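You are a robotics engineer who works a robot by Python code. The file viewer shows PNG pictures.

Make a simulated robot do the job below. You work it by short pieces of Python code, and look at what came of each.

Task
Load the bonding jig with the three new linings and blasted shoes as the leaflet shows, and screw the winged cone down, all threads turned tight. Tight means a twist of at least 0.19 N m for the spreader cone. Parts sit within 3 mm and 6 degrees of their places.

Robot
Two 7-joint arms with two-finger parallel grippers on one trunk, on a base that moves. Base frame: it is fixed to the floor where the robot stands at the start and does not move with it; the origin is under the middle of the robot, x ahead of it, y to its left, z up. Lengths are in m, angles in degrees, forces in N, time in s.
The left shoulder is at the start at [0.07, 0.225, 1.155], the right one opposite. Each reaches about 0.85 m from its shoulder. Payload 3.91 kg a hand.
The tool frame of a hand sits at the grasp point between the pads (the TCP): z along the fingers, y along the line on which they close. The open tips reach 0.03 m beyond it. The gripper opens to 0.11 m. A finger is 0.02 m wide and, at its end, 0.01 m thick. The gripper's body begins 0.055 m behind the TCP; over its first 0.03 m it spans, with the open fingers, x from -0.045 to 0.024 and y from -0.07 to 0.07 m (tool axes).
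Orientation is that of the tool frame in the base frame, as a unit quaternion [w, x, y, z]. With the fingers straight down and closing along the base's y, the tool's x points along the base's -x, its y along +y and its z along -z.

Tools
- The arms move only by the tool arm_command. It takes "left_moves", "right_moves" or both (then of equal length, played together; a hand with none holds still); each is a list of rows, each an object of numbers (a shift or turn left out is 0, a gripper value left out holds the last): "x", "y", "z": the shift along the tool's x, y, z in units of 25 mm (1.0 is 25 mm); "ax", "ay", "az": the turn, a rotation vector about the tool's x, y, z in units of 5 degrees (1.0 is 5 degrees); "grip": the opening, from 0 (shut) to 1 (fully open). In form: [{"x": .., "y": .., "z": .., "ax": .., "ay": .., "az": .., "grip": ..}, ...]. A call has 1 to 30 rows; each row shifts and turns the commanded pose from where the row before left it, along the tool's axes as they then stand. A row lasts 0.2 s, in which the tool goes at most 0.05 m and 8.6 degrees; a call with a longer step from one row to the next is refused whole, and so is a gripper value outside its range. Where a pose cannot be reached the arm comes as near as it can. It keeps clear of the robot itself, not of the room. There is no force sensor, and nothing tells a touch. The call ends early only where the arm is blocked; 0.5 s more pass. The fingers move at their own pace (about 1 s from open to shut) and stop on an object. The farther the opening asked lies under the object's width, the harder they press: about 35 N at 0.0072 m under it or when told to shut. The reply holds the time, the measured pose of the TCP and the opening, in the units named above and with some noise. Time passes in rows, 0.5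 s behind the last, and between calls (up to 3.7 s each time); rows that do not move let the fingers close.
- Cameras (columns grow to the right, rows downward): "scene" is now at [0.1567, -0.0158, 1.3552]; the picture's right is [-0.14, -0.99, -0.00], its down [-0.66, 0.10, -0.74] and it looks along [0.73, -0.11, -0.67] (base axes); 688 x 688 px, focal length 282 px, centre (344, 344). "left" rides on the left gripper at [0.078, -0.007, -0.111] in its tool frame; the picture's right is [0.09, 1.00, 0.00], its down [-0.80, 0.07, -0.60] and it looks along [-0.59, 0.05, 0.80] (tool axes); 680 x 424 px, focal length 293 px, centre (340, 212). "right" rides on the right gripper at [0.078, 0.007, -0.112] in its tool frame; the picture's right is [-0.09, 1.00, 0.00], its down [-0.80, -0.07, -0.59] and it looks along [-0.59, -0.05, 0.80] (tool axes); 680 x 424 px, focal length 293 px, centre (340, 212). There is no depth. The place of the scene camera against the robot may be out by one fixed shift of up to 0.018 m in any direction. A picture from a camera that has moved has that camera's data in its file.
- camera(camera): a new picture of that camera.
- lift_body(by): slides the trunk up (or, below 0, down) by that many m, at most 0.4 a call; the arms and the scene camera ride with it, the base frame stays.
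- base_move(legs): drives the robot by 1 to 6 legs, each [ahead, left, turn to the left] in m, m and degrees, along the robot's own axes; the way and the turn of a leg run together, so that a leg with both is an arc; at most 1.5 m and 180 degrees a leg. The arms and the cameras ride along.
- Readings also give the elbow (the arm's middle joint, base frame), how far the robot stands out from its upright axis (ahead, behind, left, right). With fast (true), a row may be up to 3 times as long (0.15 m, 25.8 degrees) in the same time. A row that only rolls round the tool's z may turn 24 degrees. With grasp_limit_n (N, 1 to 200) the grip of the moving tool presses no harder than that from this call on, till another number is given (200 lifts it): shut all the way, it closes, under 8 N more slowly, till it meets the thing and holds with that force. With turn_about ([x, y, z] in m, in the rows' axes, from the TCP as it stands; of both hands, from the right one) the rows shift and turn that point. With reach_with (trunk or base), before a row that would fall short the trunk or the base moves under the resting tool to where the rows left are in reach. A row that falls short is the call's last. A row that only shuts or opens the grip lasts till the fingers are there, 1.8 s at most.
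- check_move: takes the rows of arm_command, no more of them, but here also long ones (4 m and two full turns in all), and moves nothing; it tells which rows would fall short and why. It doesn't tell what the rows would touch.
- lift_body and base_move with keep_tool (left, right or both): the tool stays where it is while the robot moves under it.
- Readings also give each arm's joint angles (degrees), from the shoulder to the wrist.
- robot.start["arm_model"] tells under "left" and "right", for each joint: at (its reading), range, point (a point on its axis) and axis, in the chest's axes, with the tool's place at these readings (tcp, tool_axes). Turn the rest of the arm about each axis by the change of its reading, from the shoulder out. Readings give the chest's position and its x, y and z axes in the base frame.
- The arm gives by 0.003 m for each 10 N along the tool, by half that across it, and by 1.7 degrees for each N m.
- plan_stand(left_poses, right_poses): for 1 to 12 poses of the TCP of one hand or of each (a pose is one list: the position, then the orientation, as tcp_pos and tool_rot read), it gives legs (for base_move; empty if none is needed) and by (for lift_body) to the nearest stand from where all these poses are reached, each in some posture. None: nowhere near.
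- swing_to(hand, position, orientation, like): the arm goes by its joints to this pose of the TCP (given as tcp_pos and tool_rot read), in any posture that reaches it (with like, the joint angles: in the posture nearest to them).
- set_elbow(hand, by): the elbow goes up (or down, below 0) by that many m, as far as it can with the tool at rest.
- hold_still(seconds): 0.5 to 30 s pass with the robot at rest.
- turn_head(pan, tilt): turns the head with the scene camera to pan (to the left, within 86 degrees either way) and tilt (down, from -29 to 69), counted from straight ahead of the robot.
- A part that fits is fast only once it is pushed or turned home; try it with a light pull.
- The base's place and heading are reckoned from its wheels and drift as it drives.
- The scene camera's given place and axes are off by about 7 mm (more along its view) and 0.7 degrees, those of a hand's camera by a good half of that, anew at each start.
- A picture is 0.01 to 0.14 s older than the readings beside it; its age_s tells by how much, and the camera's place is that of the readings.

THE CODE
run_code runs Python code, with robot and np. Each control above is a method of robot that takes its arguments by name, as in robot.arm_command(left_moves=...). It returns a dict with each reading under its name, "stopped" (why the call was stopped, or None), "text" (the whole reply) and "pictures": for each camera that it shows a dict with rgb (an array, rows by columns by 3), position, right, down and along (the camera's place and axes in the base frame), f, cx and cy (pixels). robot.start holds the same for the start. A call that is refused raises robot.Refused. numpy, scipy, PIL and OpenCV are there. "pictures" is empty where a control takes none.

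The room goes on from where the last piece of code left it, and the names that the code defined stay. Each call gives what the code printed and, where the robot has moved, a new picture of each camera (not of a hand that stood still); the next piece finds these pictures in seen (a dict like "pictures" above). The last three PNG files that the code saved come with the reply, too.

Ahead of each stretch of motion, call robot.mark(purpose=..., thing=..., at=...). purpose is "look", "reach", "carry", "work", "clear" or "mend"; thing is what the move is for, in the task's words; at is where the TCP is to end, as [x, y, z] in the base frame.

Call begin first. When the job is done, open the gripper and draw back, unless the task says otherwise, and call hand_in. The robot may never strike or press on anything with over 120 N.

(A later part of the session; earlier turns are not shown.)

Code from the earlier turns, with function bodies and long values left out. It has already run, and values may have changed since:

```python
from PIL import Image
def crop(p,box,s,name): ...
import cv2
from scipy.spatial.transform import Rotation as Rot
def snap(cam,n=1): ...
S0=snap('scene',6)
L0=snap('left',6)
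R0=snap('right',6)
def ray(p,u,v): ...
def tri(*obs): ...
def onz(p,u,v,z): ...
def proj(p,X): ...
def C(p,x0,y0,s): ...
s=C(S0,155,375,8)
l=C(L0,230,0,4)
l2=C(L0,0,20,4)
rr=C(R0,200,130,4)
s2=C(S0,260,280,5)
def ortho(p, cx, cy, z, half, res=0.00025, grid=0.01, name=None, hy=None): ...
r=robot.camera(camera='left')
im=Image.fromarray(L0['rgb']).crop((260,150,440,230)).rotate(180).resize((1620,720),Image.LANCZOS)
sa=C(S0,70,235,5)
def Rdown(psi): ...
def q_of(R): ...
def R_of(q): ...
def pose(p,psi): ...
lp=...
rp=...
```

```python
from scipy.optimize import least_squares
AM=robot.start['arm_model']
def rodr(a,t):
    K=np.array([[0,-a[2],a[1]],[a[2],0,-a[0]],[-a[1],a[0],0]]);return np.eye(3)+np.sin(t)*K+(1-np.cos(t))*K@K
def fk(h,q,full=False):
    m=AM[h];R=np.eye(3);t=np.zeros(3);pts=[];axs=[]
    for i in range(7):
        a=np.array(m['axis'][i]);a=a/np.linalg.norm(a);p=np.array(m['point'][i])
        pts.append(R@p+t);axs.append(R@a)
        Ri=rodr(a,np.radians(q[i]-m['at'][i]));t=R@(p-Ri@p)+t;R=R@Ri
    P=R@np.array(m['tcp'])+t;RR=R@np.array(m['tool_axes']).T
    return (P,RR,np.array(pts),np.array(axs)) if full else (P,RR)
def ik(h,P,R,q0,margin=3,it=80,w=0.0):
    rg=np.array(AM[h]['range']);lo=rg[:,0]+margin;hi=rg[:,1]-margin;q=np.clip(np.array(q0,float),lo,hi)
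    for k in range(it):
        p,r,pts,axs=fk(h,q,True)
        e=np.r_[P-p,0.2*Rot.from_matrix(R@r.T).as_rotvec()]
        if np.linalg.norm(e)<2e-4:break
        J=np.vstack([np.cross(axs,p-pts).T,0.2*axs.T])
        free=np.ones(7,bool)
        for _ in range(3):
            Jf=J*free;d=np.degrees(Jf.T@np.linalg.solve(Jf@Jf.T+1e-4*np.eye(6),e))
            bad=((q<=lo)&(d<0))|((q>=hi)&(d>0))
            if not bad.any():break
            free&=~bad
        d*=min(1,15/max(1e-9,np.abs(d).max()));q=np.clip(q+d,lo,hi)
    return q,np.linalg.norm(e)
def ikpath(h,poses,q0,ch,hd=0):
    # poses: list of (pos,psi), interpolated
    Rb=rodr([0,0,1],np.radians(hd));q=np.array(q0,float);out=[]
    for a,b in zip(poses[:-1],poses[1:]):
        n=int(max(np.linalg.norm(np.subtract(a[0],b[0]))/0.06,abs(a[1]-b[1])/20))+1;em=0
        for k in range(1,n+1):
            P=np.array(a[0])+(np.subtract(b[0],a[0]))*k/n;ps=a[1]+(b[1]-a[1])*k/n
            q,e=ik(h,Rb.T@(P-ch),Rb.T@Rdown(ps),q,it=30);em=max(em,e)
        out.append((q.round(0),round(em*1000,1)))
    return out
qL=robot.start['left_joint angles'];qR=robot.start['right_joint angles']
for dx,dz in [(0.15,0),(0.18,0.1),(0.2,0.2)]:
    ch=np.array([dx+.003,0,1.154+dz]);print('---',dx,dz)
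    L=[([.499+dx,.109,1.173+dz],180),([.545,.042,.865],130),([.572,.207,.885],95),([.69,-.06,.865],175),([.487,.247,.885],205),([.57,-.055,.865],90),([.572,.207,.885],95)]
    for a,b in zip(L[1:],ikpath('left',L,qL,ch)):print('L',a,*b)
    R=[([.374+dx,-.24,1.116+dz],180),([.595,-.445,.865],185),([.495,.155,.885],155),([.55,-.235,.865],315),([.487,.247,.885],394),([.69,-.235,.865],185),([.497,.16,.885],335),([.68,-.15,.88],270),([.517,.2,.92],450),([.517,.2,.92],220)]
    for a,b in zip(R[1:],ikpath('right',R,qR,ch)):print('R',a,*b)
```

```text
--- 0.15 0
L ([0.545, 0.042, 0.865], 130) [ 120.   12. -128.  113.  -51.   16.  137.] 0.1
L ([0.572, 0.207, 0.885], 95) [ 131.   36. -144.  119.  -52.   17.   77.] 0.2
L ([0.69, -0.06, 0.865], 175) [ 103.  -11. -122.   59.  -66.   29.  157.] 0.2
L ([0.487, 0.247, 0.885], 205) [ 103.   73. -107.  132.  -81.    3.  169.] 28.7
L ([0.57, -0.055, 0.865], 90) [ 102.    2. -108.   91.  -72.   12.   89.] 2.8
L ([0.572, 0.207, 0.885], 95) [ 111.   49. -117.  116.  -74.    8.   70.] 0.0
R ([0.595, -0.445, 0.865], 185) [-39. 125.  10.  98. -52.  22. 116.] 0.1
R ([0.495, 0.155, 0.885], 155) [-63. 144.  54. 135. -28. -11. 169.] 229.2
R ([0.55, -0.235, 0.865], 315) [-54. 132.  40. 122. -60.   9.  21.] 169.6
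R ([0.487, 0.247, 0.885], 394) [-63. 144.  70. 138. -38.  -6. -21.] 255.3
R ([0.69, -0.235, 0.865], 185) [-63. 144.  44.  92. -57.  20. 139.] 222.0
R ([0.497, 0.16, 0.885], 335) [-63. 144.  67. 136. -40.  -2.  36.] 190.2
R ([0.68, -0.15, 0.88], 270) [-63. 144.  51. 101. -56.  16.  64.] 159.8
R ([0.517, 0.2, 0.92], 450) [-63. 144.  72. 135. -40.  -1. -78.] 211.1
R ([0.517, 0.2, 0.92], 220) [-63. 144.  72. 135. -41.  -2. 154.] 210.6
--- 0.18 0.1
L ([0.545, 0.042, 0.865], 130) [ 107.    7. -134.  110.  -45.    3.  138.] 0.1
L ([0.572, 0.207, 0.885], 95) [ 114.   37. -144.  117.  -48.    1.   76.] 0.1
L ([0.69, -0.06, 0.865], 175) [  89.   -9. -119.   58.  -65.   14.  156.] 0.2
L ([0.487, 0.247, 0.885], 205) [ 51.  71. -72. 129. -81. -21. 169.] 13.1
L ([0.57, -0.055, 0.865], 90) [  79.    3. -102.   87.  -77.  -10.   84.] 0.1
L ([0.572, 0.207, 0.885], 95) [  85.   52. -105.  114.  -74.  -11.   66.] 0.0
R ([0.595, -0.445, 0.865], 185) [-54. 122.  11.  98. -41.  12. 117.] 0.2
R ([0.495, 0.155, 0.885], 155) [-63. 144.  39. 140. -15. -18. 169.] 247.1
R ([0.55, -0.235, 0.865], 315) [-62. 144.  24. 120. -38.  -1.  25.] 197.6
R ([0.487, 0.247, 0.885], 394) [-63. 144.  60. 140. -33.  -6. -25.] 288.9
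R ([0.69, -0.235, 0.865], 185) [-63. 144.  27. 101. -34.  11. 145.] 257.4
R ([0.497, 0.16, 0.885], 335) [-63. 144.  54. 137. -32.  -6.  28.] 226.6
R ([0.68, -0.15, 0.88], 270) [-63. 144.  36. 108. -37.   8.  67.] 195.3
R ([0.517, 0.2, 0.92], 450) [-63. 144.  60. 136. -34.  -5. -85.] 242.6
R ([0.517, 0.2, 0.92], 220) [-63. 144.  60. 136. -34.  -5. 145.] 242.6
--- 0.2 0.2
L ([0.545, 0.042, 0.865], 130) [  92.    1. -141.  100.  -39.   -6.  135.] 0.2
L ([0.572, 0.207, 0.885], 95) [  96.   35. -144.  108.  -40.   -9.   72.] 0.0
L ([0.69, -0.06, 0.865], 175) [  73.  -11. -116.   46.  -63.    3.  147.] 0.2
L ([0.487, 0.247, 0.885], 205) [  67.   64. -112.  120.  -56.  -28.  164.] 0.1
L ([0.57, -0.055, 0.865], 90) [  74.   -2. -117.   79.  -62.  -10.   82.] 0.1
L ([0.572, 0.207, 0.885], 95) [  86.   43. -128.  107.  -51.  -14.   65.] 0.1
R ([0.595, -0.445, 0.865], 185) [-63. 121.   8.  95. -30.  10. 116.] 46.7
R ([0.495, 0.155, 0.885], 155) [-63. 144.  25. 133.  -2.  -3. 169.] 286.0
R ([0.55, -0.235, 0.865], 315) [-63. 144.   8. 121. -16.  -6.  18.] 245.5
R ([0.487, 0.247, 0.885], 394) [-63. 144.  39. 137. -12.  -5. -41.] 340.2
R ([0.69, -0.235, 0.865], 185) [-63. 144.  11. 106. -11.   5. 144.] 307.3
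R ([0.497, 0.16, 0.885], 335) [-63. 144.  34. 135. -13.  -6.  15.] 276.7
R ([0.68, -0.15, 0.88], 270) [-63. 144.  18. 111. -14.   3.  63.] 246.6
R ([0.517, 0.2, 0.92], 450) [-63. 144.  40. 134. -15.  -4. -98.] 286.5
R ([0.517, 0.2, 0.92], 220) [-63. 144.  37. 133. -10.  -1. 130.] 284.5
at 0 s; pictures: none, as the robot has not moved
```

```python
def ik2(h,P,R,q0,it=60,wj=np.array([1,1,1,1,1.5,1,0.3])):
    rg=np.array(AM[h]['range']);mid=rg.mean(1);hf=(rg[:,1]-rg[:,0])/2;q=np.array(q0,float)
    for k in range(it):
        p,r,pts,axs=fk(h,q,True)
        e=np.r_[P-p,0.2*Rot.from_matrix(R@r.T).as_rotvec()]
        J=np.vstack([np.cross(axs,p-pts).T,0.2*axs.T])
        Ji=J.T@np.linalg.inv(J@J.T+1e-5*np.eye(6))
        u=(q-mid)/hf;g=-wj*u**7/hf*900
        g=(np.eye(7)-Ji@J)@g;g*=min(1,3/max(1e-9,np.abs(g).max()))
        d=np.degrees(Ji@e)+(g if k<it-5 else 0)
        d*=min(1,15/max(1e-9,np.abs(d).max()));q=q+d
    mg=np.minimum(q-rg[:,0],rg[:,1]-q)
    return q,np.linalg.norm(e),mg
TG=dict(lin1=[.545,.042,.865],lin2=[.69,-.06,.865],lin3=[.595,-.445,.865],shA=[.57,-.055,.865],shB=[.55,-.235,.865],shC=[.69,-.235,.865],cone=[.68,-.15,.88],F=[.572,.207,.885],L=[.487,.247,.885],R=[.495,.155,.885],Jup=[.517,.2,.98])
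for bx,by,hd,dz in [(0.17,0.0,0,0.08),(0.17,0.03,9,0.08),(0.17,0.03,9,0.0),(0.17,0.03,9,0.15)]:
    ch=np.array([bx,by,1.154+dz]);Rb=rodr([0,0,1],np.radians(hd));print('---',bx,by,hd,dz)
    for h,names,q0,ps in [('left',['lin1','lin2','shA','F','L','R'],[100,10,-120,100,-55,10,0],40),('right',['lin3','shB','shC','cone','lin2','shA','lin1','F','L','R','Jup'],[100,10,120,100,55,10,0],-40)]:
        for n in names:
            q,e,mg=ik2(h,Rb.T@(np.array(TG[n])-ch),Rb.T@Rdown(ps),q0)
            print(h,n,q.round(0),round(e*1000,1),'margin',mg[:6].min().round(0))
```

```text
--- 0.17 0.0 0 0.08
left lin1 [  99.   16. -121.  108.  -60.   -0.   40.] 0.0 margin 24.0
left lin2 [  92.  -10. -120.   57.  -65.   18.   21.] 0.0 margin 13.0
left shA [  97.   -2. -118.   90.  -61.    7.   42.] 0.0 margin 21.0
left F [ 102.   47. -123.  115.  -65.   -2.   15.] 0.0 margin 19.0
left L [ 101.   65. -123.  131.  -70.  -11.   13.] 0.0 margin 13.0
left R [ 102.   41. -123.  128.  -64.   -8.   33.] 0.0 margin 16.0
right lin3 [102.  -5. 126.  95.  55.   9.  41.] 0.0 margin 18.0
right shB [125. -22. 162. 121.  27.   5.  51.] 0.0 margin -15.0
right shC [111. -23. 148.  89.  41.  20.  65.] 0.0 margin -1.0
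right cone [119. -28. 161.  93.  33.  23.  70.] 0.0 margin -14.0
right lin2 [117. -33. 168.  83.  29.  28.  80.] 0.0 margin -21.0
right shA [132. -34. 188. 109.  16.  15.  76.] 0.0 margin -41.0
right lin1 [135. -40. 201. 103.  10.  20.  87.] 0.0 margin -54.0
right F [125. -52. 197.  68.  14.  42. 103.] 0.0 margin -50.0
right L [134. -55. 215.  72.   4.  41. 105.] 0.0 margin -68.0
right R [141. -46. 217.  93.   5.  29.  99.] 0.0 margin -70.0
right Jup [157. -50. 213.  84.  30.  42. 116.] 0.0 margin -66.0
--- 0.17 0.03 9 0.08
left lin1 [  98.   -1. -118.   97.  -61.    5.   38.] 0.0 margin 22.0
left lin2 [  90.  -35. -140.   34.  -56.   40.   23.] 0.0 margin -12.0
left shA [  92.  -18. -114.   74.  -66.    9.   34.] 0.0 margin 5.0
left F [ 102.   28. -122.  107.  -62.    3.   18.] 0.0 margin 22.0
left L [ 102.   43. -123.  125.  -64.   -6.   19.] 0.0 margin 19.0
left R [ 103.   22. -122.  120.  -61.   -2.   35.] 0.0 margin 23.0
right lin3 [102.  10. 121.  96.  56.   9.  34.] 0.0 margin 26.0
right shB [119. -15. 147. 125.  36.  -0.  44.] 0.0 margin -0.0
right shC [108. -16. 137.  96.  47.  13.  61.] 0.0 margin 7.0
right cone [118. -22. 151. 101.  38.  17.  66.] 0.0 margin -4.0
right lin2 [117. -27. 160.  95.  33.  21.  76.] 0.0 margin -13.0
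right shA [130. -28. 177. 119.  20.   8.  72.] 0.0 margin -30.0
right lin1 [135. -34. 193. 114.  13.  13.  86.] 0.0 margin -46.0
right F [130. -45. 195.  84.  16.  33. 103.] 0.0 margin -48.0
right L [138. -48. 212.  88.   7.  32. 108.] 0.0 margin -65.0
right R [142. -41. 211. 105.   8.  22. 101.] 0.0 margin -64.0
right Jup [159. -43. 209.  98.  28.  35. 113.] 0.0 margin -62.0
--- 0.17 0.03 9 0.0
left lin1 [ 113.    0. -117.  104.  -59.   16.   44.] 0.0 margin 23.0
left lin2 [ 103.  -32. -131.   44.  -61.   42.   23.] 0.0 margin -9.0
left shA [ 108.  -17. -114.   82.  -63.   22.   41.] 0.0 margin 6.0
left F [ 117.   28. -124.  112.  -62.   15.   22.] 0.0 margin 22.0
left L [ 121.   43. -125.  131.  -66.    8.   25.] 0.0 margin 13.0
left R [ 119.   23. -120.  126.  -60.   11.   40.] 0.0 margin 18.0
right lin3 [116.   8. 118. 102.  54.  19.  28.] 0.0 margin 29.0
right shB [137. -16. 147. 133.  33.  12.  40.] 0.0 margin 0.0
right shC [122. -16. 138. 102.  47.  22.  57.] 0.0 margin 7.0
right cone [131. -22. 152. 107.  39.  26.  64.] 0.0 margin -5.0
right lin2 [131. -27. 162. 100.  36.  27.  76.] 0.0 margin -15.0
right shA [147. -28. 180. 125.  25.  17.  72.] 0.0 margin -33.0
right lin1 [152. -33. 196. 120.  22.  21.  88.] 0.0 margin -49.0
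right F [146. -44. 197.  88.  29.  38. 110.] 0.0 margin -50.0
right L [157. -47. 215.  92.  25.  37. 118.] 0.0 margin -68.0
right R [161. -39. 213. 110.  22.  29. 107.] 0.0 margin -66.0
right Jup [171. -43. 206.  98.  45.  41. 122.] 0.0 margin -59.0
--- 0.17 0.03 9 0.15
left lin1 [  84.   -1. -118.   88.  -62.   -5.   29.] 0.0 margin 22.0
left lin2 [  78.  -40. -162.   25.  -39.   47.   36.] 0.0 margin -17.0
left shA [  77.  -18. -112.   63.  -68.   -3.   24.] 0.0 margin 5.0
left F [  88.   27. -118.   99.  -61.   -6.   11.] 0.0 margin 23.0
left L [  86.   43. -118.  116.  -63.  -16.   11.] 0.0 margin 21.0
left R [  88.   22. -120.  111.  -61.  -12.   27.] 0.0 margin 23.0
right lin3 [ 87.  10. 122.  86.  58.  -1.  42.] 0.0 margin 25.0
right shB [104. -16. 147. 116.  36.  -8.  50.] 0.0 margin 0.0
right shC [ 95. -16. 134.  87.  48.   7.  67.] 0.0 margin 7.0
right cone [105. -22. 148.  94.  37.  11.  69.] 0.0 margin -1.0
right lin2 [105. -27. 156.  86.  31.  16.  79.] 0.0 margin -9.0
right shA [115. -28. 174. 111.  17.   3.  73.] 0.0 margin -27.0
right lin1 [119. -34. 188. 106.   9.   8.  85.] 0.0 margin -41.0
right F [114. -45. 191.  77.   8.  30.  98.] 0.0 margin -44.0
right L [119. -48. 206.  80.  -4.  28. 100.] 0.0 margin -59.0
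right R [124. -41. 205.  98.  -0.  17.  96.] 0.0 margin -58.0
right Jup [144. -44. 208.  96.  15.  30. 106.] 0.0 margin -61.0
at 0 s; pictures: none, as the robot has not moved
```

```python
for bx,by,hd,dz in [(0.17,0.0,0,0.08),(0.17,0.03,9,0.08),(0.17,0.06,9,0.05),(0.19,0.04,15,0.05)]:
    ch=np.array([bx,by,1.154+dz]);Rb=rodr([0,0,1],np.radians(hd));print('---',bx,by,hd,dz)
    for h,names,q0,ps in [('left',['lin1','shA','F','L','R'],[100,10,-120,100,-55,10,0],40),('right',['lin3','shB','shC','cone','lin2','shA','lin1','F','L','R','Jup'],[100,10,-120,100,-55,10,0],-20)]:
        for n in names:
            q,e,mg=ik2(h,Rb.T@(np.array(TG[n])-ch),Rb.T@Rdown(ps),q0)
            print(h,n,q.round(0),round(e*1000,1),'margin',mg[:6].min().round(0))
```

```text
--- 0.17 0.0 0 0.08
left lin1 [  99.   16. -121.  108.  -60.   -0.   40.] 0.0 margin 24.0
left shA [  97.   -2. -118.   90.  -61.    7.   42.] 0.0 margin 21.0
left F [ 102.   47. -123.  115.  -65.   -2.   15.] 0.0 margin 19.0
left L [ 101.   65. -123.  131.  -70.  -11.   13.] 0.0 margin 13.0
left R [ 102.   41. -123.  128.  -64.   -8.   33.] 0.0 margin 16.0
right lin3 [  94.   74. -116.   92.  -69.    0.  -52.] 0.0 margin 15.0
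right shB [  97.   55. -121.  117.  -66.   -7.  -11.] 0.0 margin 18.0
right shC [  96.   38. -120.   85.  -64.    7.  -22.] 0.0 margin 20.0
right cone [  99.   27. -122.   88.  -63.    9.   -9.] 0.0 margin 21.0
right lin2 [  96.   11. -121.   77.  -62.   12.   -3.] 0.0 margin 22.0
right shA [  99.   18. -121.  105.  -61.    1.   15.] 0.0 margin 23.0
right lin1 [  98.    0. -119.   97.  -61.    5.   26.] 0.0 margin 23.0
right F [  91.  -31. -114.   52.  -70.   16.   16.] 0.0 margin -8.0
right L [  89.  -37. -109.   56.  -74.    9.   25.] 0.0 margin -14.0
right R [  97.  -19. -112.   85.  -66.    9.   34.] 0.0 margin 4.0
right Jup [ 114.  -26. -110.   77.  -64.   28.   35.] 0.0 margin -3.0
--- 0.17 0.03 9 0.08
left lin1 [  98.   -1. -118.   97.  -61.    5.   38.] 0.0 margin 22.0
left shA [  92.  -18. -114.   74.  -66.    9.   34.] 0.0 margin 5.0
left F [ 102.   28. -122.  107.  -62.    3.   18.] 0.0 margin 22.0
left L [ 102.   43. -123.  125.  -64.   -6.   19.] 0.0 margin 19.0
left R [ 103.   22. -122.  120.  -61.   -2.   35.] 0.0 margin 23.0
right lin3 [  84.   91. -104.   93.  -70.   -1.  -60.] 0.0 margin 14.0
right shB [  91.   78. -115.  122.  -70.  -12.  -19.] 0.0 margin 14.0
right shC [  96.   58. -119.   92.  -66.    2.  -26.] 0.0 margin 18.0
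right cone [ 100.   47. -122.   97.  -65.    4.  -12.] 0.0 margin 19.0
right lin2 [  97.   31. -121.   90.  -63.    6.   -3.] 0.0 margin 21.0
right shA [  98.   37. -122.  115.  -63.   -5.   14.] 0.0 margin 21.0
right lin1 [  99.   17. -121.  110.  -61.   -1.   29.] 0.0 margin 23.0
right F [  98.  -12. -117.   76.  -64.   14.   28.] 0.0 margin 11.0
right L [  96.  -20. -113.   79.  -67.   10.   39.] 0.0 margin 3.0
right R [ 101.   -5. -117.  100.  -61.    7.   43.] 0.0 margin 18.0
right Jup [ 117.  -10. -113.   94.  -60.   25.   44.] 0.0 margin 13.0
--- 0.17 0.06 9 0.05
left lin1 [ 103.   -6. -117.   96.  -61.   10.   42.] 0.0 margin 17.0
left shA [  97.  -23. -113.   70.  -67.   15.   36.] 0.0 margin -0.0
left F [ 108.   22. -122.  108.  -61.    8.   24.] 0.0 margin 23.0
left L [ 109.   36. -124.  127.  -63.   -0.   28.] 0.0 margin 17.0
left R [ 109.   16. -120.  120.  -60.    4.   42.] 0.0 margin 24.0
right lin3 [ 83.  93. -98.  89. -75.   1. -65.] 0.0 margin 9.0
right shB [  96.   85. -113.  124.  -76.   -9.  -23.] 0.0 margin 8.0
right shC [ 103.   62. -123.   94.  -69.    5.  -30.] 0.0 margin 15.0
right cone [ 107.   52. -125.  100.  -67.    7.  -15.] 0.0 margin 17.0
right lin2 [ 102.   36. -123.   94.  -64.    8.   -4.] 0.0 margin 20.0
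right shA [ 105.   44. -123.  120.  -65.   -2.   12.] 0.0 margin 19.0
right lin1 [ 105.   23. -122.  116.  -61.    1.   29.] 0.0 margin 23.0
right F [ 105.   -7. -118.   86.  -62.   17.   32.] 0.0 margin 16.0
right L [ 104.  -15. -113.   90.  -63.   14.   44.] 0.0 margin 8.0
right R [ 108.    0. -117.  109.  -59.    9.   46.] 0.0 margin 23.0
right Jup [ 123.   -4. -113.  102.  -58.   27.   46.] 0.0 margin 19.0
--- 0.19 0.04 15 0.05
left lin1 [ 102.   -8. -116.   97.  -61.    9.   40.] 0.0 margin 15.0
left shA [  96.  -25. -111.   73.  -68.   13.   35.] 0.0 margin -2.0
left F [ 108.   19. -122.  108.  -61.    9.   21.] 0.0 margin 23.0
left L [ 109.   33. -123.  127.  -63.    0.   24.] 0.0 margin 17.0
left R [ 109.   13. -120.  121.  -59.    4.   39.] 0.0 margin 23.0
right lin3 [ 56. 107. -81. 101. -66.   5. -59.] 0.0 margin 18.0
right shB [ 74.  96. -93. 132. -75. -11. -20.] 0.0 margin 9.0
right shC [ 103.   74. -121.  104.  -72.   -0.  -27.] 0.0 margin 12.0
right cone [ 108.   62. -125.  109.  -70.    2.  -10.] 0.0 margin 14.0
right lin2 [ 104.   45. -123.  103.  -65.    4.    2.] 0.0 margin 19.0
right shA [ 104.   49. -124.  127.  -66.   -6.   19.] 0.0 margin 17.0
right lin1 [ 105.   26. -122.  122.  -61.   -1.   37.] 0.0 margin 22.0
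right F [ 106.   -3. -118.   91.  -61.   15.   39.] 0.0 margin 20.0
right L [ 105.  -13. -113.   93.  -62.   13.   51.] 0.0 margin 10.0
right R [ 109.    2. -117.  112.  -59.    8.   53.] 0.0 margin 25.0
right Jup [ 124.   -2. -113.  106.  -58.   26.   53.] 0.0 margin 21.0
at 0 s; pictures: none, as the robot has not moved
```

```python
for bx,by,hd,dz in [(0.18,0.035,13,0.0),(0.18,0.035,13,0.06)]:
    ch=np.array([bx,by,1.154+dz]);Rb=rodr([0,0,1],np.radians(hd));print('---',bx,by,hd,dz)
    for h,names,q0,ps in [('left',['lin1','F','L'],[100,10,-120,100,-55,10,0],40),('right',['lin3','shB','shC','cone','lin2','shA','F','L','R'],[100,10,-120,100,-55,10,0],-20)]:
        for n in names:
            o=[]
            for up in [0,0.09]:
                q,e,mg=ik2(h,Rb.T@(np.array(TG[n])+[0,0,up]-ch),Rb.T@Rdown(ps),q0)
                o+=[q.round(0),mg[:6].min().round(0)]
            print(h,n,*o)
```

```text
--- 0.18 0.035 13 0.0
left lin1 [ 112.   -5. -115.  102.  -59.   17.   43.] 18.0 [ 127.   -2. -112.  105.  -57.   31.   46.] 21.0
left F [ 117.   22. -123.  111.  -61.   16.   23.] 23.0 [ 132.   22. -123.  113.  -62.   30.   24.] 22.0
left L [ 120.   37. -124.  130.  -64.    9.   25.] 14.0 [ 137.   38. -122.  132.  -65.   27.   27.] 12.0
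right lin3 [ 35. 108. -55. 103. -69.  11. -56.] 15.0 [ 17. 126. -39. 106. -63.  28. -51.] 21.0
right shB [ 89.  91. -95. 133. -86.  -4. -16.] -2.0 [ 107.   90.  -91.  136. -101.   11.  -13.] -17.0
right shC [ 118.   68. -130.  103.  -74.    7.  -24.] 10.0 [ 141.   63. -144.  106.  -79.   19.  -23.] 3.0
right cone [ 119.   55. -130.  109.  -70.   11.   -8.] 14.0 [ 139.   51. -138.  110.  -73.   24.   -7.] 9.0
right lin2 [ 113.   39. -126.  103.  -66.   13.    3.] 18.0 [ 129.   37. -131.  105.  -67.   26.    5.] 16.0
right shA [ 116.   45. -126.  128.  -66.    5.   22.] 16.0 [ 136.   44. -127.  131.  -68.   22.   24.] 13.0
right F [ 113.   -6. -117.   90.  -60.   24.   39.] 17.0 [ 128.   -4. -116.   92.  -59.   37.   41.] 19.0
right L [ 114.  -15. -112.   92.  -61.   22.   51.] 8.0 [ 130.  -12. -109.   95.  -58.   36.   54.] 11.0
right R [ 117.    1. -115.  112.  -58.   17.   53.] 24.0 [ 132.    4. -110.  114.  -57.   32.   55.] 27.0
--- 0.18 0.035 13 0.06
left lin1 [ 101.   -6. -117.   97.  -61.    8.   39.] 17.0 [ 118.   -4. -114.  103.  -59.   21.   44.] 19.0
left F [ 106.   22. -122.  107.  -61.    7.   20.] 23.0 [ 122.   22. -123.  112.  -61.   21.   23.] 23.0
left L [ 107.   36. -123.  126.  -63.   -2.   22.] 18.0 [ 126.   37. -123.  131.  -64.   15.   26.] 13.0
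right lin3 [ 67. 101. -88.  98. -69.   2. -60.] 15.0 [ 22. 116. -45. 105. -64.  18. -53.] 20.0
right shB [  87.   89. -106.  128.  -74.  -12.  -19.] 10.0 [ 88.  92. -87. 135. -91.   1. -14.] -7.0
right shC [ 101.   68. -121.   99.  -69.    1.  -26.] 15.0 [ 126.   67. -135.  105.  -76.   11.  -23.] 8.0
right cone [ 105.   56. -124.  105.  -68.    3.  -10.] 16.0 [ 126.   54. -133.  110.  -72.   15.   -7.] 12.0
right lin2 [ 101.   40. -122.   98.  -64.    5.    0.] 20.0 [ 119.   39. -128.  104.  -66.   17.    4.] 18.0
right shA [ 102.   45. -123.  123.  -65.   -5.   17.] 19.0 [ 123.   45. -126.  130.  -66.   10.   23.] 14.0
right F [ 103.   -6. -118.   86.  -62.   15.   35.] 17.0 [ 118.   -5. -117.   91.  -60.   28.   40.] 18.0
right L [ 102.  -16. -113.   88.  -64.   13.   47.] 7.0 [ 119.  -14. -111.   93.  -60.   27.   52.] 9.0
right R [ 106.   -1. -117.  108.  -59.    8.   50.] 22.0 [ 123.    2. -113.  113.  -57.   22.   54.] 25.0
at 0 s; pictures: none, as the robot has not moved
```

```python
for bx,by,hd,dz in [(0.175,0.035,11,0.13),(0.18,0.04,10,0.16)]:
    ch=np.array([bx,by,1.154+dz]);Rb=rodr([0,0,1],np.radians(hd));print('---',bx,by,hd,dz)
    for h,names,q0,ps in [('left',['lin1','F','L'],[100,10,-120,100,-55,10,0],40),('right',['lin3','shB','shC','cone','lin2','shA','F','L','R'],[100,10,-120,100,-55,10,0],-20)]:
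        for n in names:
            o=[]
            for up in [0,0.09]:
                q,e,mg=ik2(h,Rb.T@(np.array(TG[n])+[0,0,up]-ch),Rb.T@Rdown(ps),q0)
                o+=[q.round(0),mg[:6].min().round(0)]
            print(h,n,*o)
```

```text
--- 0.175 0.035 11 0.13
left lin1 [  87.   -4. -118.   89.  -63.   -2.   32.] 19.0 [ 105.   -3. -117.   99.  -60.   11.   41.] 20.0
left F [  92.   24. -120.  100.  -61.   -3.   14.] 23.0 [ 110.   24. -123.  109.  -62.   10.   21.] 22.0
left L [  91.   39. -120.  118.  -63.  -13.   15.] 21.0 [ 111.   39. -124.  128.  -64.    1.   23.] 16.0
right lin3 [  75.   91. -106.   90.  -59.    0.  -60.] 25.0 [ 69.  98. -84.  97. -75.   1. -60.] 9.0
right shB [  75.   80. -108.  119.  -62.  -17.  -24.] 22.0 [  99.   85. -114.  128.  -77.   -9.  -17.] 7.0
right shC [  84.   61. -113.   90.  -63.   -3.  -30.] 21.0 [ 106.   63. -124.   98.  -70.    4.  -25.] 14.0
right cone [  89.   51. -116.   95.  -63.   -3.  -15.] 21.0 [ 109.   52. -126.  103.  -68.    7.  -10.] 16.0
right lin2 [  87.   35. -117.   87.  -62.   -1.   -6.] 22.0 [ 105.   36. -123.   97.  -64.    9.    0.] 20.0
right shA [  86.   41. -118.  112.  -62.  -13.    9.] 22.0 [ 107.   41. -124.  122.  -64.   -1.   18.] 20.0
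right F [  89.   -9. -117.   74.  -64.    6.   26.] 14.0 [ 106.   -8. -117.   84.  -62.   19.   34.] 15.0
right L [  86.  -18. -114.   77.  -67.    2.   36.] 5.0 [ 105.  -17. -112.   87.  -64.   16.   46.] 6.0
right R [  92.   -3. -118.   98.  -62.   -2.   41.] 20.0 [ 110.   -2. -116.  107.  -59.   12.   49.] 21.0
--- 0.18 0.04 10 0.16
left lin1 [  81.   -3. -117.   86.  -63.   -7.   29.] 20.0 [  99.   -3. -118.   98.  -61.    6.   40.] 20.0
left F [  86.   25. -118.   98.  -61.   -7.   12.] 23.0 [ 104.   25. -122.  108.  -62.    4.   21.] 22.0
left L [  84.   40. -118.  116.  -62.  -18.   13.] 22.0 [ 105.   40. -124.  127.  -64.   -5.   23.] 17.0
right lin3 [  70.   87. -106.   86.  -54.    1.  -60.] 30.0 [ 78.  96. -98.  94. -71.  -0. -61.] 13.0
right shB [  69.   77. -106.  115.  -57.  -19.  -27.] 27.0 [  90.   84. -112.  125.  -72.  -12.  -20.] 12.0
right shC [  78.   58. -110.   86.  -60.   -4.  -32.] 24.0 [  98.   62. -120.   96.  -68.    2.  -27.] 16.0
right cone [  83.   50. -113.   92.  -61.   -5.  -18.] 23.0 [ 102.   52. -123.  102.  -66.    3.  -12.] 18.0
right lin2 [  82.   34. -114.   84.  -61.   -4.   -9.] 23.0 [  99.   35. -121.   95.  -64.    5.   -2.] 20.0
right shA [  80.   41. -115.  108.  -61.  -17.    5.] 23.0 [ 100.   41. -122.  120.  -64.   -5.   15.] 20.0
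right F [  83.  -10. -116.   71.  -65.    1.   22.] 13.0 [ 101.   -9. -117.   82.  -63.   14.   32.] 14.0
right L [  79.  -18. -113.   73.  -68.   -4.   32.] 5.0 [  99.  -18. -113.   85.  -65.   11.   44.] 5.0
right R [  86.   -3. -118.   94.  -62.   -6.   37.] 20.0 [ 104.   -3. -117.  105.  -60.    7.   47.] 20.0
at 0 s; pictures: none, as the robot has not moved
```

```python
robot.mark(purpose='reach',thing='linings (stand at the bench)',at=[0.645,0.255,1.30])
r=robot.lift_body(by=0.13);print(r['stopped'])
r=robot.base_move(legs=[[0.183,0.028,12]]);print(r['text'])
ST=r
```

```text
None
t: 4.6
left_tcp_pos: [0.6423, 0.2583, 1.302]
left_tool_rot: [-0.001, -0.107, 0.994, 0.001]
left_width: 0.1098
left_joint angles: [148.1, 10.5, -129.3, 79.2, -83.9, 59.3, 140.9]
left_elbow: [0.3517, 0.3534, 1.531]
right_tcp_pos: [0.5944, -0.1084, 1.2453]
right_tool_rot: [-0.001, -0.107, 0.994, 0.001]
right_width: 0.11
right_joint angles: [-8.1, 139.0, 37.0, 122.1, -74.9, 51.3, 149.9]
right_elbow: [0.3787, -0.3301, 1.5183]
trunk travel left (down, up): [-0.78, 0.16]
robot x, y, heading: [0.1743, 0.0442, 12.4]
stands out: [0.554, 0.265, 0.341, 0.491]
chest position: [0.1819, 0.0463, 1.2847]
chest axes: [[0.9767, 0.2147, -0.0042], [-0.2147, 0.9767, 0.0006], [0.0043, 0.0003, 1.0]]
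head pan, tilt: [-8.2, 42.0]
at 5 s; pictures: scene, right, left
```

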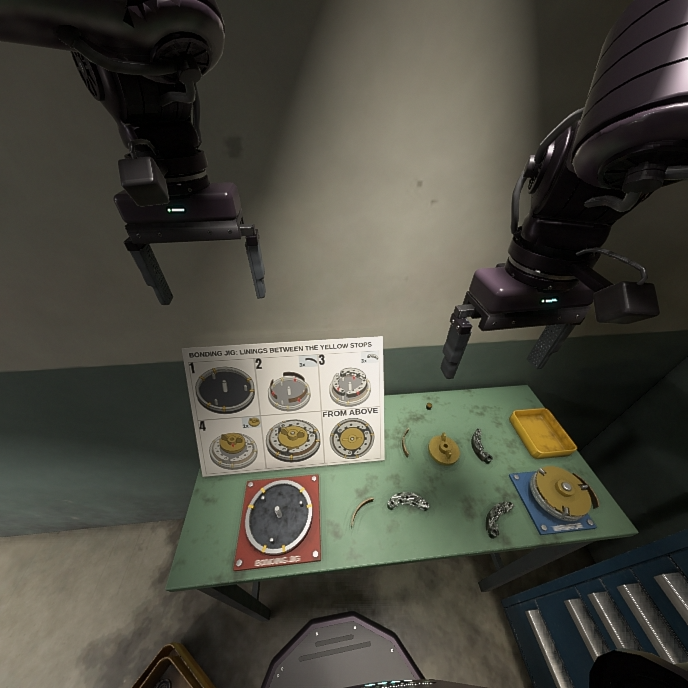

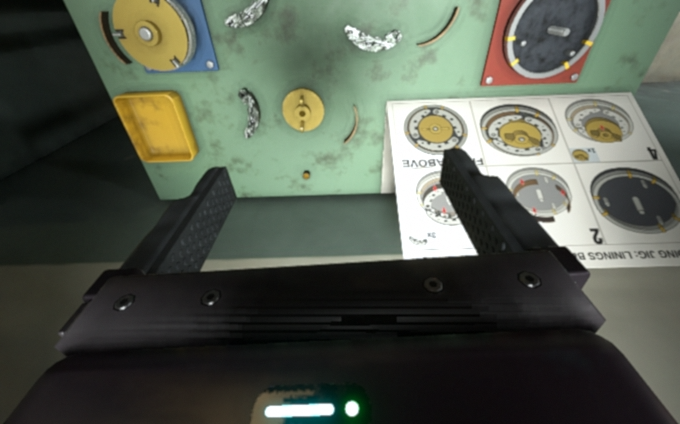

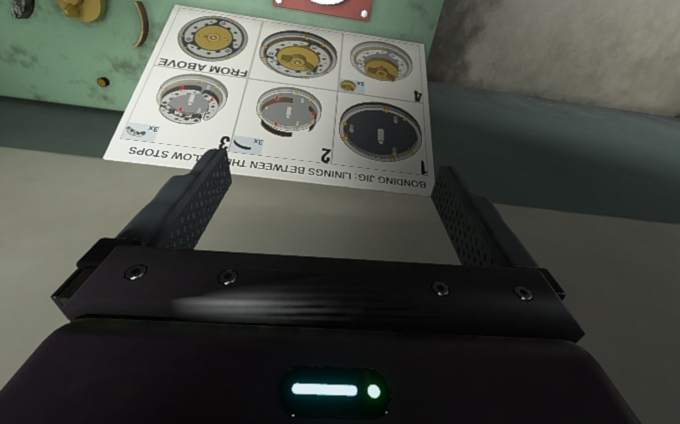

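```python
S1=snap('scene',6);L1=snap('left',6);R1=snap('right',6)
im=Image.fromarray(L1['rgb']).crop((100,0,450,200)).rotate(180).resize((1575,900),Image.LANCZOS);im.save('a.png')
ortho(S1,0.6,-0.1,0.83,0.24,res=0.0006,grid=0.05,name='b.png',hy=0.48)
ortho(R1,0.6,-0.1,0.83,0.24,res=0.0006,grid=0.05,name='c.png',hy=0.48)
```

```text
at 5 s; pictures: a.png, b.png, c.png
```

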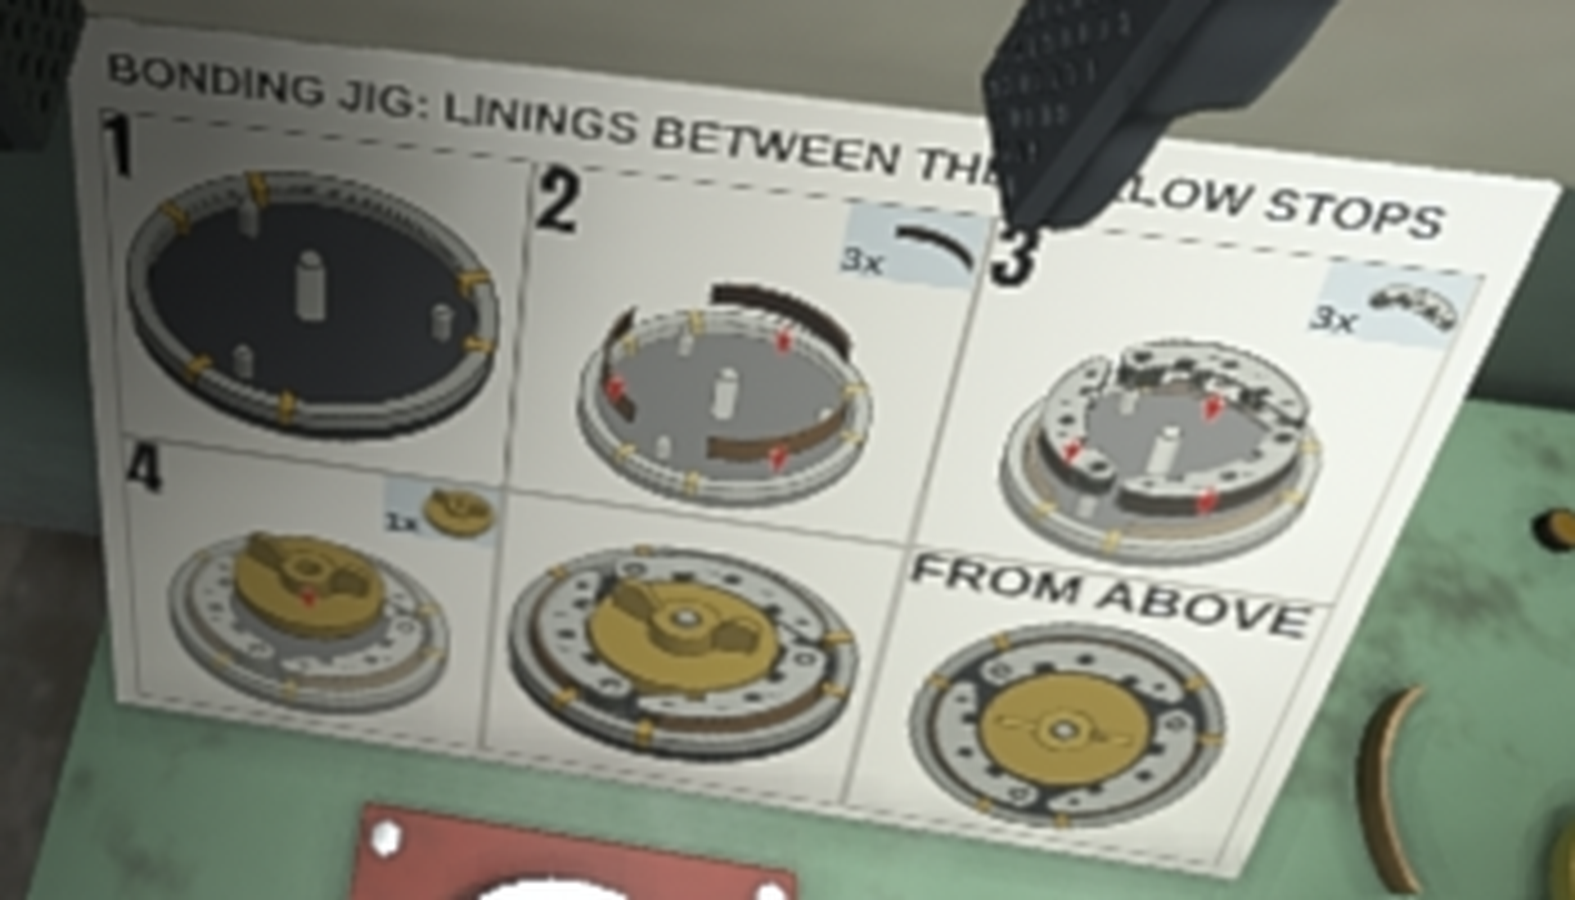

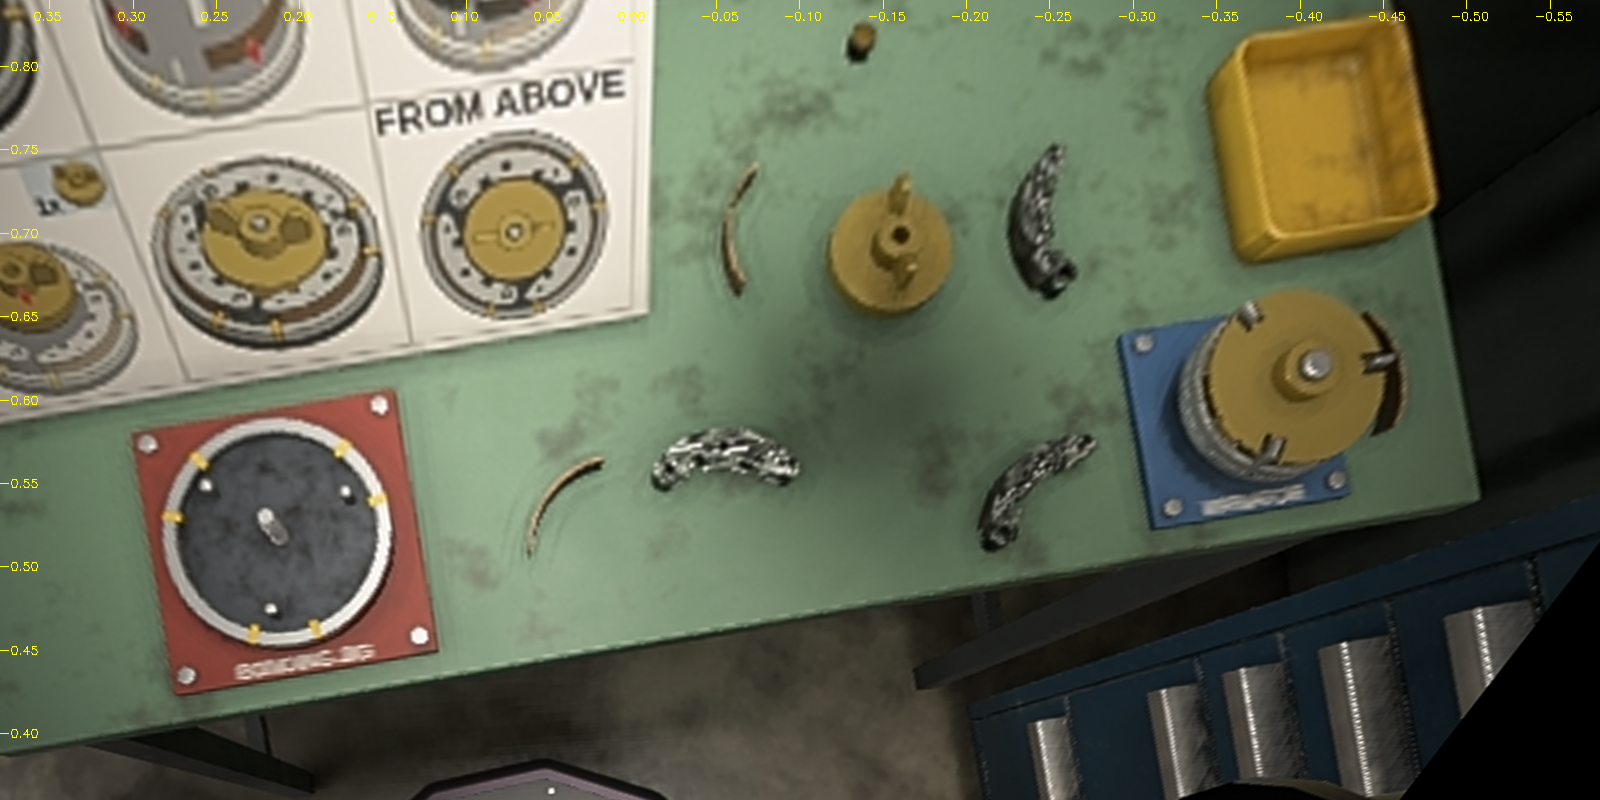

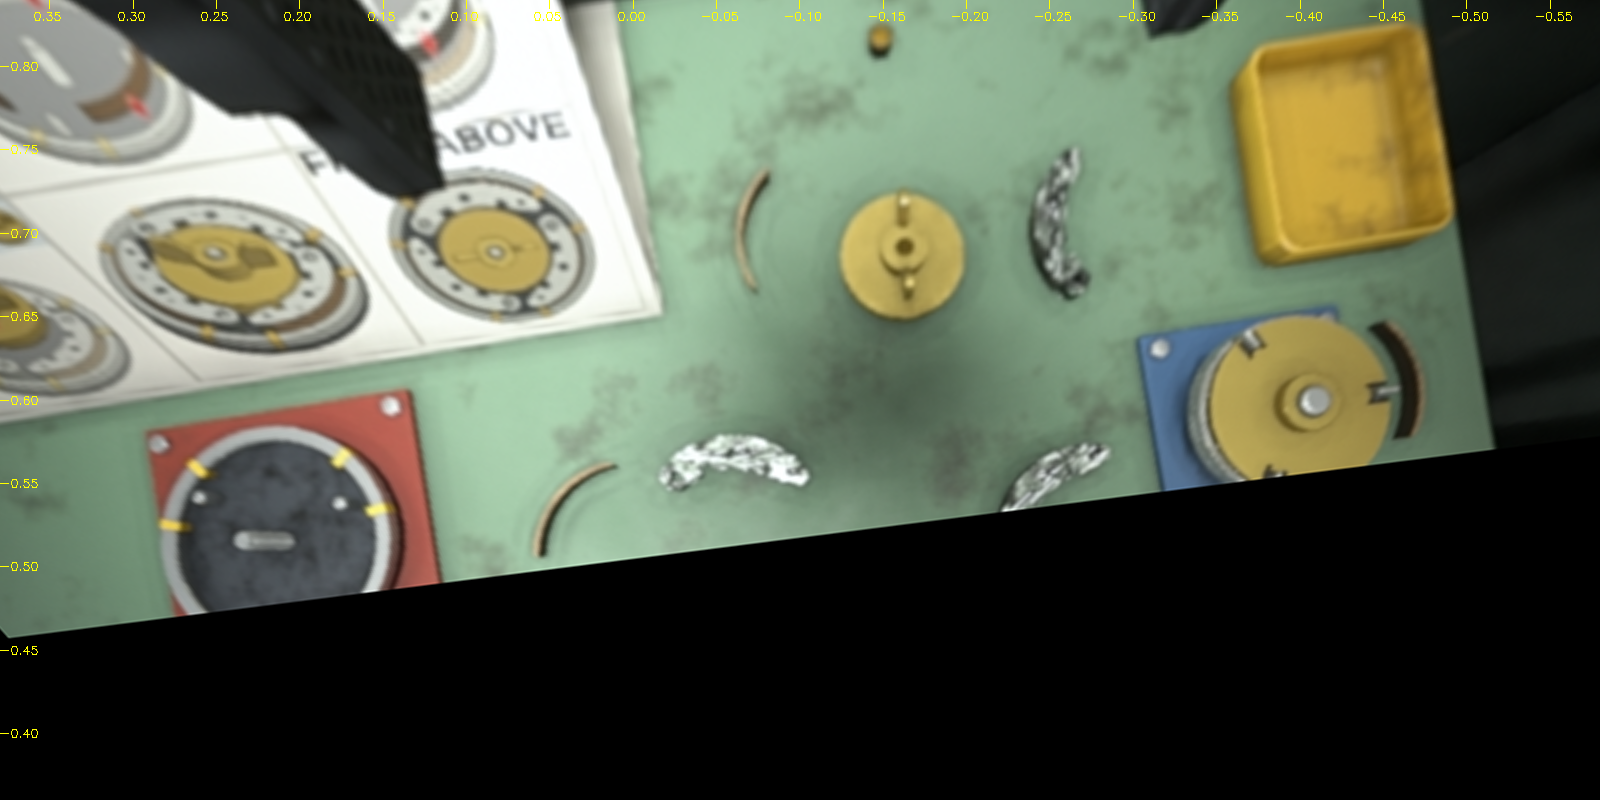

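```python
from scipy.spatial.transform import Slerp
from scipy.interpolate import PchipInterpolator
CMD={}
def meas(h,r=None):
    r=r or ST;return np.array(r[h+'_tcp_pos'],float),R_of(r[h+'_tool_rot'])
def psi_of(R): return np.degrees(np.arctan2(R[1,0],R[0,0]))
def sync(h): CMD[h]=meas(h)
sync('left');sync('right')
def mkrows(h,poses,grips=None,start=None):
    P,R=start or CMD[h];rows=[]
    for i,(p,r) in enumerate(poses):
        d=R.T@(np.array(p)-P)/0.025;a=np.degrees(Rot.from_matrix(R.T@r).as_rotvec())/5
        row=dict(x=d[0],y=d[1],z=d[2],ax=a[0],ay=a[1],az=a[2])
        if grips is not None and grips[i] is not None: row['grip']=grips[i]
        rows.append({k:float(v) for k,v in row.items()});P,R=np.array(p),r
    return rows
def path(h,wps,psi0=None,v=0.04,w=7.5,nmin=2,n=None,start=None):
    # wps: [(pos,psi)], psi unwrapped against psi0; smooth, eased
    P,R=start or CMD[h];p0=psi_of(R)
    ref=wps[0][1] if psi0 is None else psi0
    p0+=360*np.round((ref-p0)/360)
    tilt=Rot.from_matrix(R@Rdown(p0).T).as_rotvec()
    K=np.array([np.r_[P,p0]]+[np.r_[a,b] for a,b in wps])
    seg=np.maximum(np.maximum(np.linalg.norm(np.diff(K[:,:3],axis=0),axis=1)/v,np.abs(np.diff(K[:,3]))/w),1e-3)
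    s=np.r_[0,np.cumsum(seg)];f=PchipInterpolator(s,K) if len(K)>2 else (lambda t:K[0]+np.outer(np.asarray(t)/s[-1],K[1]-K[0]))
    N=n or max(nmin,int(np.ceil(s[-1]))+1)
    while True:
        wt=np.ones(N)
        if N>=4: wt[0]=.55;wt[-1]=.45
        t=np.cumsum(wt)/wt.sum();Q=f(t*s[-1]);D=np.diff(np.vstack([K[0],Q]),axis=0)
        if np.linalg.norm(D[:,:3],axis=1).max()<0.049 and np.abs(D[:,3]).max()<8.3:break
        N+=1
    return [(q[:3],Rot.from_rotvec(tilt*(1-tt)).as_matrix()@Rdown(q[3])) for q,tt in zip(Q,t)]
def status(h):
    P,R=meas(h);Pc,Rc=CMD[h]
    print(h,'pos',P,'psi %.2f'%psi_of(R),'err mm',((P-Pc)*1000).round(1),'rot err',np.degrees(Rot.from_matrix(R@Rc.T).as_rotvec()).round(2),'w',ST[h+'_width'],'q',ST[h+'_joint angles'],'t',ST['t'])
def run(h,poses,grip=None,grips=None,check=True,**kw):
    global ST
    if grips is None: grips=[grip]+[None]*(len(poses)-1)
    for i in range(0,len(poses),30):
        rows=mkrows(h,poses[i:i+30],grips[i:i+30])
        ST=robot.arm_command(**{h+'_moves':rows},**kw)
        CMD[h]=(np.array(poses[i:i+30][-1][0]),poses[i:i+30][-1][1])
        if ST['stopped']:
            print('STOPPED',ST['stopped']);status(h);sync(h);return False
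    status(h);return True
def chk(h,poses,start=None):
    print(len(poses),'rows:',robot.check_move(**{h+'_moves':mkrows(h,poses[:30],start=start)})['text'])
pp=path('left',[([.515,.165,1.02],162)])
chk('left',pp+path('left',[([.543,.038,.93],130),([.543,.038,.87],130)],start=pp[-1]))
ps=[robot.camera(camera='left')['pictures']['left'] for i in range(3)]
for p in ps: print(p['position'],p['along'],p['age_s'])
```

```text
20 rows: every row is in reach
[0.5677 0.2356 1.4139] [ 0.5656  0.1795 -0.8049] 0.015
[0.5677 0.2356 1.4139] [ 0.5656  0.1795 -0.8049] 0.015
[0.5677 0.2356 1.4139] [ 0.5656  0.1795 -0.8049] 0.015
at 5 s; pictures: scene
```

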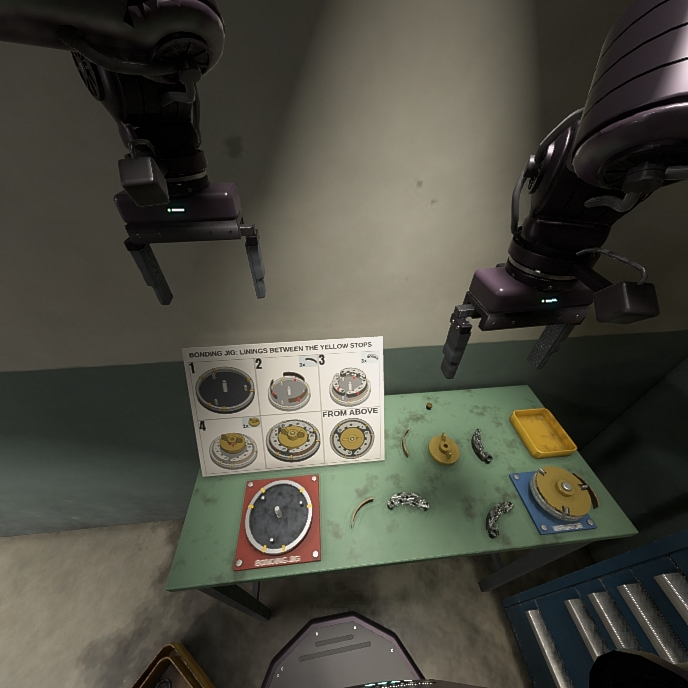

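```python
robot.mark(purpose='reach',thing='first new lining',at=[0.543,0.038,0.865])
run('left',path('left',[([.512,.175,1.0],163)]))
V={}
def keep(name,h,n=4):
    p=snap(h,n);p['cam']=h
    if h!='scene': p['tcp']=meas(h);p['w']=ST[h+'_width'];p['cmd']=CMD[h]
    V[name]=p;return p
keep('L2','left')
crop(V['L2'],(230,10,490,230),5,'a.png')
crop(V['L2'],(0,10,260,230),5,'b.png')
```

```text
left pos [0.5104 0.1751 1.0006] psi 163.09 err mm [-1.6  0.1  0.6] rot err [-0.03 -0.23  0.09] w 0.1098 q [119.7, 17.6, -123.2, 123.3, -55.6, 11.3, 161.6] t 7.0
at 7 s; pictures: scene, left, a.png, b.png
```

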